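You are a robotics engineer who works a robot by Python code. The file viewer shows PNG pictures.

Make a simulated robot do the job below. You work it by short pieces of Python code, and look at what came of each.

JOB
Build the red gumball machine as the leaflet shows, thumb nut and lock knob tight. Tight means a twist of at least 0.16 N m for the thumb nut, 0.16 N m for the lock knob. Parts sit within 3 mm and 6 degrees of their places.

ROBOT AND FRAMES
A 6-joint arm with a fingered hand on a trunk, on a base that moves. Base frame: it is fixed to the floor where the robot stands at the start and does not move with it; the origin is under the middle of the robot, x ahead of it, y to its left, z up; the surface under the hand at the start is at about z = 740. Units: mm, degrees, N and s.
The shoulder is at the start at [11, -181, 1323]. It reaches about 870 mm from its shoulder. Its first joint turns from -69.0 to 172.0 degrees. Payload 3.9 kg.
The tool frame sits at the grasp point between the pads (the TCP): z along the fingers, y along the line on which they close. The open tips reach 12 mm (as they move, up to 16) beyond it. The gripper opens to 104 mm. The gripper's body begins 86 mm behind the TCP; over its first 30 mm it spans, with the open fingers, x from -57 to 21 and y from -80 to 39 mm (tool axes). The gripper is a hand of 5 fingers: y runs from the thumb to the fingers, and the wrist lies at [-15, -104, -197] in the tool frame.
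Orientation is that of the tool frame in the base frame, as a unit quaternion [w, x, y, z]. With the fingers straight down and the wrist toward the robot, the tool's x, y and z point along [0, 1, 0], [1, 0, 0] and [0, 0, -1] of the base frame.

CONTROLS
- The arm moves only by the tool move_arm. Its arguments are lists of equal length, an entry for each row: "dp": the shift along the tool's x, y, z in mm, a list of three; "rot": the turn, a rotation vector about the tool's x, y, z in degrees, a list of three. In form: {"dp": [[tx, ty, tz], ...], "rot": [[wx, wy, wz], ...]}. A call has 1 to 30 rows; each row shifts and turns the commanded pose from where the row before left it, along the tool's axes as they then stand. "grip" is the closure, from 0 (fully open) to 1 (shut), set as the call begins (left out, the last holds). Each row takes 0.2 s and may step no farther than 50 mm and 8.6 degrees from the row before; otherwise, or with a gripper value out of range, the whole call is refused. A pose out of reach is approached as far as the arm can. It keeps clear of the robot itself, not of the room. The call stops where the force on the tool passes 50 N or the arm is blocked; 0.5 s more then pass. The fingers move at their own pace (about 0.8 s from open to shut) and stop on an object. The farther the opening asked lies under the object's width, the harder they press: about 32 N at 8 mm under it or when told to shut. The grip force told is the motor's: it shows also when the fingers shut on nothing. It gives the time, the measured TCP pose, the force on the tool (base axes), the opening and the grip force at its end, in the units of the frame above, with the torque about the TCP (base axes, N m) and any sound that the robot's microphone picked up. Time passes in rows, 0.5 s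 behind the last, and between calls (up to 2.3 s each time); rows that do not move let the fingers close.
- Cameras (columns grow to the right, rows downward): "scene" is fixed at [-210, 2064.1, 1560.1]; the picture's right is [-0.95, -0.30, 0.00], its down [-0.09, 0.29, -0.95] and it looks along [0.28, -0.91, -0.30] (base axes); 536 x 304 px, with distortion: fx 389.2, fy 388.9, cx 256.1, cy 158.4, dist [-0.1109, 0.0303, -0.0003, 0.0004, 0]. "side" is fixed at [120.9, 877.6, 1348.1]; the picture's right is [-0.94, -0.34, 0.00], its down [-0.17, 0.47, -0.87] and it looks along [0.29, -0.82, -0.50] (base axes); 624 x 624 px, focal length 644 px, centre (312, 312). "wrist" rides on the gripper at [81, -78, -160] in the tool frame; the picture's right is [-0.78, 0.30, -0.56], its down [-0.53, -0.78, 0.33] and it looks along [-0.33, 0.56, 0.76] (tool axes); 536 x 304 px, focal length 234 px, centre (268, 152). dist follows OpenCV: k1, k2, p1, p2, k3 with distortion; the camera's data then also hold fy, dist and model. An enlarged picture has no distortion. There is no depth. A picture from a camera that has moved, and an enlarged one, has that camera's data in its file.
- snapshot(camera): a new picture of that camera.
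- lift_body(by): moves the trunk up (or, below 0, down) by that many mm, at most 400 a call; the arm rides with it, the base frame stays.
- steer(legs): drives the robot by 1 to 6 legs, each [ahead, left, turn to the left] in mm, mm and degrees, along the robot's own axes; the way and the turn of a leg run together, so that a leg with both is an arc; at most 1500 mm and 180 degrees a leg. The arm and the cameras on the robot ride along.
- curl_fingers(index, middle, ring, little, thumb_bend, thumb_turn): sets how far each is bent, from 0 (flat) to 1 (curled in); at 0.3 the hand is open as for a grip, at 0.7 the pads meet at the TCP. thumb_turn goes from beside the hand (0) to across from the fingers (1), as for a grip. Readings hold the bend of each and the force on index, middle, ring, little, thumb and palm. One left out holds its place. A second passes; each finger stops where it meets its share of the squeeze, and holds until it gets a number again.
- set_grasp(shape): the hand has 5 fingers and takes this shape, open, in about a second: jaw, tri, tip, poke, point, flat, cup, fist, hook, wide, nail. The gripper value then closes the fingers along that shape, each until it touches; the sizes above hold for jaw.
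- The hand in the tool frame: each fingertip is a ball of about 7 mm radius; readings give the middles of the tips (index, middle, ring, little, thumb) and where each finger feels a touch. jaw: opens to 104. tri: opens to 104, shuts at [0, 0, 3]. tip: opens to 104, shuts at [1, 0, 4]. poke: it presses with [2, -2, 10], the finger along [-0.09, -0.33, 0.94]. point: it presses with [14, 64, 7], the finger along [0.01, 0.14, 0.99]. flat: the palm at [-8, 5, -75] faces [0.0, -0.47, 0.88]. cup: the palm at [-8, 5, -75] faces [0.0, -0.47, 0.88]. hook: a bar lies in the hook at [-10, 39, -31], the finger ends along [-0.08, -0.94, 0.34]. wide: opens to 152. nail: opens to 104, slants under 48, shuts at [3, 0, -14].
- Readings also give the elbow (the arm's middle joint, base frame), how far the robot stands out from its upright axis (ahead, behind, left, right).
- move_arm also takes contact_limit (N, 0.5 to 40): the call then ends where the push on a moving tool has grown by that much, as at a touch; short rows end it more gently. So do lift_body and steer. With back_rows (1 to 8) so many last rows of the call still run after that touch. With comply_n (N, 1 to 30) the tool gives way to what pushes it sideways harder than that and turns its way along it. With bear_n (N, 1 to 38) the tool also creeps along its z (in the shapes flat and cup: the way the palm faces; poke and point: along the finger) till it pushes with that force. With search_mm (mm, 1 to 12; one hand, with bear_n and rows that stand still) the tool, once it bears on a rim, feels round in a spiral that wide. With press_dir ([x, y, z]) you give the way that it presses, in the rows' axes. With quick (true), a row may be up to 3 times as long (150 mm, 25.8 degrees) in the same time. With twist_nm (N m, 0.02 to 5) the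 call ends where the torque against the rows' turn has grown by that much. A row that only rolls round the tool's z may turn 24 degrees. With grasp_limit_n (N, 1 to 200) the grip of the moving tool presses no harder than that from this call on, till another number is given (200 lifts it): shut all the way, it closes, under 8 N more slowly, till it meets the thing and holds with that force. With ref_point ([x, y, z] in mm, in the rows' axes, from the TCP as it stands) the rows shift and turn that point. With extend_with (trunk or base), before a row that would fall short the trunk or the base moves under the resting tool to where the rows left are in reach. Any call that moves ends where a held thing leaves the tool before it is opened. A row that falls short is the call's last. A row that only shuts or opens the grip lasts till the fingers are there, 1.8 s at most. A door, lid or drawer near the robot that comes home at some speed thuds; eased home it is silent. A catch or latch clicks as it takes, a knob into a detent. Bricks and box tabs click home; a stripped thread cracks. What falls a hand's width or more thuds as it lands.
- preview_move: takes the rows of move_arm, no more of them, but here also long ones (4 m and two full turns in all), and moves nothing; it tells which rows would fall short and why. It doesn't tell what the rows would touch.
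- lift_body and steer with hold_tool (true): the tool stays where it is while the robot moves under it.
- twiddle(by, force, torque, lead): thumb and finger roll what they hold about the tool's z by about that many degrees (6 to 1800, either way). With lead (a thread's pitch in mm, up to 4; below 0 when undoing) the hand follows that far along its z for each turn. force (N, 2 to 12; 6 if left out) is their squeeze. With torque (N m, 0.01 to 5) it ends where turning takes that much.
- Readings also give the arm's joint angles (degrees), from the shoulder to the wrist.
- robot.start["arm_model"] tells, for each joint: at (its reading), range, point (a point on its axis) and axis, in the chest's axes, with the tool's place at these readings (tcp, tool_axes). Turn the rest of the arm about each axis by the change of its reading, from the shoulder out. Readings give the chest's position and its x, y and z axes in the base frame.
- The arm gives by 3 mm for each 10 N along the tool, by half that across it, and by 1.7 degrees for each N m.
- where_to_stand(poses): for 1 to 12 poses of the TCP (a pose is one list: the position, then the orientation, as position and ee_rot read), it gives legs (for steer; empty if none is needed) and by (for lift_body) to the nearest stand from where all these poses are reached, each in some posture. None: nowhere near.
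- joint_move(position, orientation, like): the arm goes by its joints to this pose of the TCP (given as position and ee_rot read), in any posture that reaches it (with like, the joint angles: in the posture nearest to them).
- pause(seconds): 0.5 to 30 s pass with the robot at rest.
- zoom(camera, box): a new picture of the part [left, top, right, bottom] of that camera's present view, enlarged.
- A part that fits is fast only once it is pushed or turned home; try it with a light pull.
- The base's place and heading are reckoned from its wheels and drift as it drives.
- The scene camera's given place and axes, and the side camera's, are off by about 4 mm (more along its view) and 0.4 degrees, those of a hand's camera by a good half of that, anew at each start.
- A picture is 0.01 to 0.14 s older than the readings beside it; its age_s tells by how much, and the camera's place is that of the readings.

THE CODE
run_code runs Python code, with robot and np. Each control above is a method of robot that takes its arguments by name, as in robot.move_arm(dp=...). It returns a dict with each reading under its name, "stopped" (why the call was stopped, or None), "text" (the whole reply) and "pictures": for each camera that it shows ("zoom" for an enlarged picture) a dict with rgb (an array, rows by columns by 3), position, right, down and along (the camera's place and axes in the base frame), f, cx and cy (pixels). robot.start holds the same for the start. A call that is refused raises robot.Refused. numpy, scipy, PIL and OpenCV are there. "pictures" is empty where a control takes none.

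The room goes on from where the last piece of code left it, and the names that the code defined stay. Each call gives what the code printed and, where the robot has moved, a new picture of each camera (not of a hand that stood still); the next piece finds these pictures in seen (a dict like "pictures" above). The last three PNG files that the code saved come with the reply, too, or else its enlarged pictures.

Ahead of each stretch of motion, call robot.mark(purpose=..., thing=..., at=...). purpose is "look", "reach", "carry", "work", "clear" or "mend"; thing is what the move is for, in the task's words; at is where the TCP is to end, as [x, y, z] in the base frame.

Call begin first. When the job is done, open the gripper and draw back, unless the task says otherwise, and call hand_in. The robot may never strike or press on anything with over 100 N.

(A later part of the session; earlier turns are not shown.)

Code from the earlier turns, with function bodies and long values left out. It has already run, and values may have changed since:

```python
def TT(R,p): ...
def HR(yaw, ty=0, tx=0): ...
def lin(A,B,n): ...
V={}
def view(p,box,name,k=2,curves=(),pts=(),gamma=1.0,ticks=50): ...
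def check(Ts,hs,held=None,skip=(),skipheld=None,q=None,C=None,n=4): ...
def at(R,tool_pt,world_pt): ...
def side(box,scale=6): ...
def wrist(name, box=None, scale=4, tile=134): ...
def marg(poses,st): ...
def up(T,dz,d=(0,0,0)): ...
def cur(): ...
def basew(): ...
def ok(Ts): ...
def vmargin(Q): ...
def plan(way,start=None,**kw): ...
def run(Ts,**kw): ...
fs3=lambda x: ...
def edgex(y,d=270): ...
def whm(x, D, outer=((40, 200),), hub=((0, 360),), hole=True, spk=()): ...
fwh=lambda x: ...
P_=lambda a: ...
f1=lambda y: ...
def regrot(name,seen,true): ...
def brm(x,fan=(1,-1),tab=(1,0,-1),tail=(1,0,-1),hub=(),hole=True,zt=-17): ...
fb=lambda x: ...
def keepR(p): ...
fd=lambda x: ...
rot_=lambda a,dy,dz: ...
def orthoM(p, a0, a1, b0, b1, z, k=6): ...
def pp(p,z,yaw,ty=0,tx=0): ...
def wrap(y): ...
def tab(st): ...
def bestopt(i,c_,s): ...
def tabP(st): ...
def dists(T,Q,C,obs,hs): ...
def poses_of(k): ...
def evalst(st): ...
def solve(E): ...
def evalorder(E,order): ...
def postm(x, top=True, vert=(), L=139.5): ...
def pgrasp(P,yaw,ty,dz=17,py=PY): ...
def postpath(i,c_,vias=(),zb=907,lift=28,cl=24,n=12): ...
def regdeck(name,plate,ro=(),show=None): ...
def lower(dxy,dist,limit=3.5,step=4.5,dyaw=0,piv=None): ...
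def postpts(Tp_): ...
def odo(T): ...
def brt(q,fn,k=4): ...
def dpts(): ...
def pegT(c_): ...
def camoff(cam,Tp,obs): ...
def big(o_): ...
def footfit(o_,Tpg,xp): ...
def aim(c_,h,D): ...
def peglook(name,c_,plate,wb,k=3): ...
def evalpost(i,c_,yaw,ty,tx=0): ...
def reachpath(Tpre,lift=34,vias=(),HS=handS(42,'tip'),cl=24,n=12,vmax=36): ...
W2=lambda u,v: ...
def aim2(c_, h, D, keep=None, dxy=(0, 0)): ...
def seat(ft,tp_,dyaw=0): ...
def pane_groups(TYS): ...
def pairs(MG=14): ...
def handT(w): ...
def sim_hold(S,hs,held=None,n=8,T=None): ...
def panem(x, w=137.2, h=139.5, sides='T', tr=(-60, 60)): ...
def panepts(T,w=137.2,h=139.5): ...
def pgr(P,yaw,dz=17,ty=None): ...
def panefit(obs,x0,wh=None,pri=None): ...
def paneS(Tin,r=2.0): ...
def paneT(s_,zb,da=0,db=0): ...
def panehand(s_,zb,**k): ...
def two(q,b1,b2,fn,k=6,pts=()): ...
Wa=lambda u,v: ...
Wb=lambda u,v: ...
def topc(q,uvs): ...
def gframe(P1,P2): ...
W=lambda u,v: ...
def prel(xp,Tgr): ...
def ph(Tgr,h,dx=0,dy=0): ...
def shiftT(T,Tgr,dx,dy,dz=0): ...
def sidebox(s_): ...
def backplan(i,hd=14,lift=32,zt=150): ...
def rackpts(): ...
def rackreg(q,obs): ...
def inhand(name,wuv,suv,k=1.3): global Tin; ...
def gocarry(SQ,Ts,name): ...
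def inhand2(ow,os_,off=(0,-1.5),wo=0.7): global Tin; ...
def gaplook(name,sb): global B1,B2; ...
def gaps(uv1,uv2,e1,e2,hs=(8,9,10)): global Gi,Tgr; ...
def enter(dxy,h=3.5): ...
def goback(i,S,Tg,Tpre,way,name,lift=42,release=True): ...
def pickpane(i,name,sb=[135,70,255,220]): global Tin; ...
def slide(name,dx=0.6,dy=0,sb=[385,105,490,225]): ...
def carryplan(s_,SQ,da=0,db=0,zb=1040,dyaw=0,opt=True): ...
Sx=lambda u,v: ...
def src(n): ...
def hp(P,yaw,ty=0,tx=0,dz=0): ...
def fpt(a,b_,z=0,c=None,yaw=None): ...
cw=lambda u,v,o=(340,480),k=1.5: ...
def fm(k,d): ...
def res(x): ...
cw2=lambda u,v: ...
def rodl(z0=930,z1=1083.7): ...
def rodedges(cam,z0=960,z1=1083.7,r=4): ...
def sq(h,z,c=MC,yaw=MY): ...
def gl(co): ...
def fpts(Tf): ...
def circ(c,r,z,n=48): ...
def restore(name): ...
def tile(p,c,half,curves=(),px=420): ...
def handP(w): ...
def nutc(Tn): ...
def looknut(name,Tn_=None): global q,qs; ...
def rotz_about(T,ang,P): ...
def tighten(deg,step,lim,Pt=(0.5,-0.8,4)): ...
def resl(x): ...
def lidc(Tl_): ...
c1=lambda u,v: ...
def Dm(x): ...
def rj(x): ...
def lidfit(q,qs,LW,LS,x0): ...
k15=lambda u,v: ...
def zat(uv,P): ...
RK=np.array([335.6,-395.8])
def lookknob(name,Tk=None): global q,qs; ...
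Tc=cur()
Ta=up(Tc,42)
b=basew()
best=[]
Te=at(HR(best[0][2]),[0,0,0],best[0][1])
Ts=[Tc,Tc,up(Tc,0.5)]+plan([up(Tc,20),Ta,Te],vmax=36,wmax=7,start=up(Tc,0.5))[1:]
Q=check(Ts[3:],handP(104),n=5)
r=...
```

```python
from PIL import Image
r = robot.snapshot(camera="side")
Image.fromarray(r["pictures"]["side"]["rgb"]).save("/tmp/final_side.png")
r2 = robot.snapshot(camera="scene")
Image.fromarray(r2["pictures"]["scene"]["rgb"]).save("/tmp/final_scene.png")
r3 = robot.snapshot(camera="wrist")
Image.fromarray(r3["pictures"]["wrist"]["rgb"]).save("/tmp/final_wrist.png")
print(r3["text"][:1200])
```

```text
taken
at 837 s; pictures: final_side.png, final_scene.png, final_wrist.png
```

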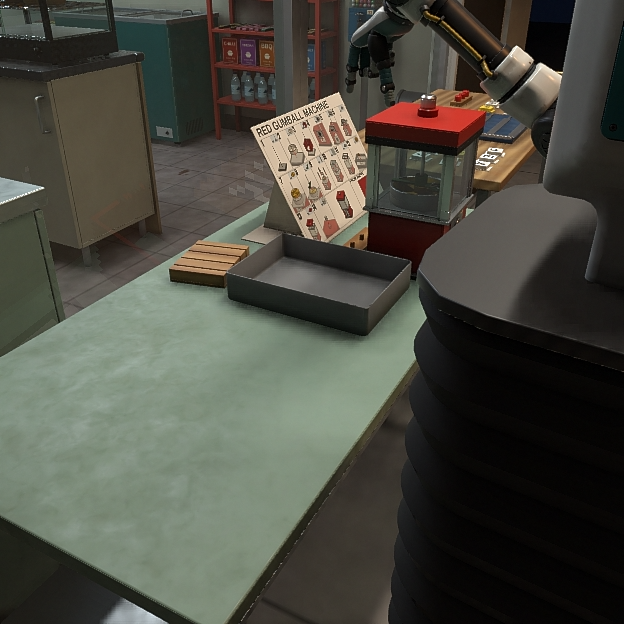

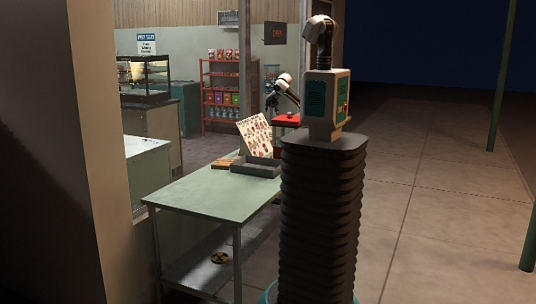

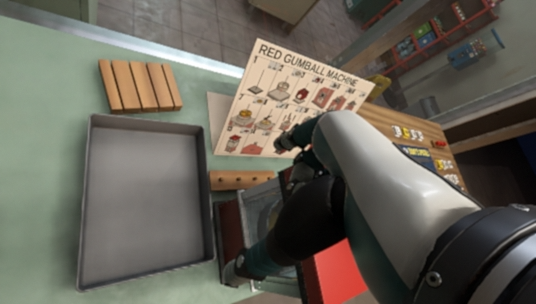

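```python
z = robot.zoom(camera="scene", box=[180,230,270,285])
Image.fromarray(z["pictures"]["zoom"]["rgb"]).save("/tmp/z_now.png")
s0 = robot.start["pictures"]["scene"]["rgb"]
Image.fromarray(s0).resize((1072,608), Image.LANCZOS).save("/tmp/z_start.png")
z2 = robot.zoom(camera="side", box=[330,70,520,290])
Image.fromarray(z2["pictures"]["zoom"]["rgb"]).save("/tmp/z_machine.png")
```

```text
at 837 s; pictures: z_now.png, z_start.png, z_machine.png
```

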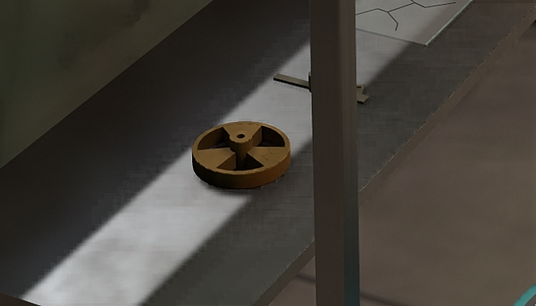

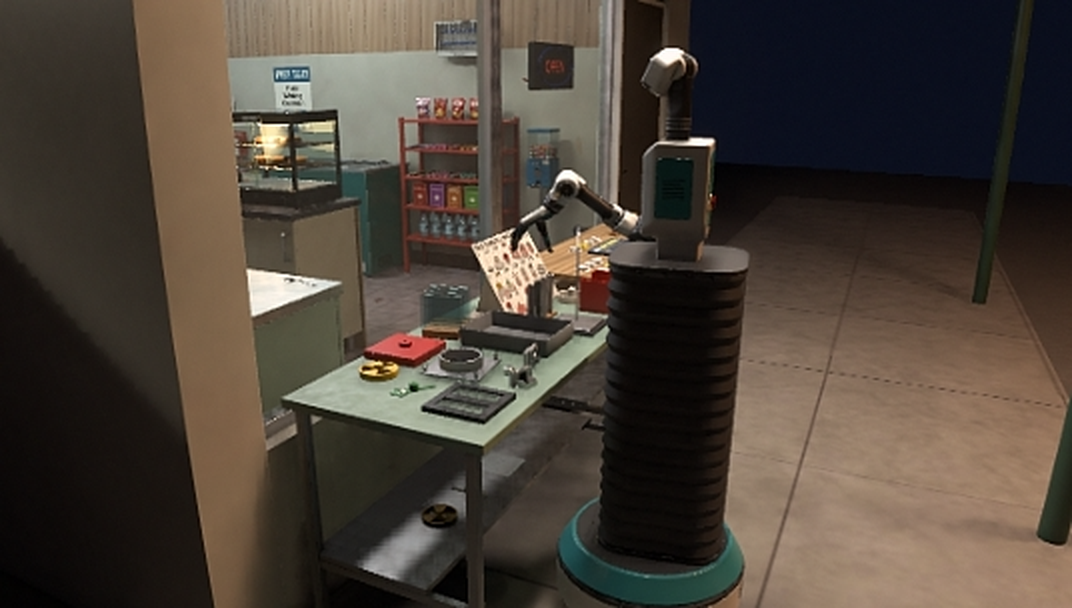

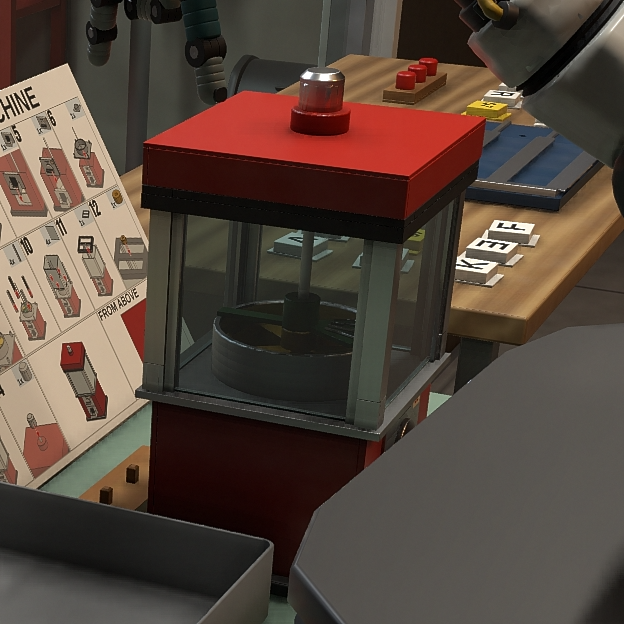

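Request:
hand_in()

```text
Handed in.
```

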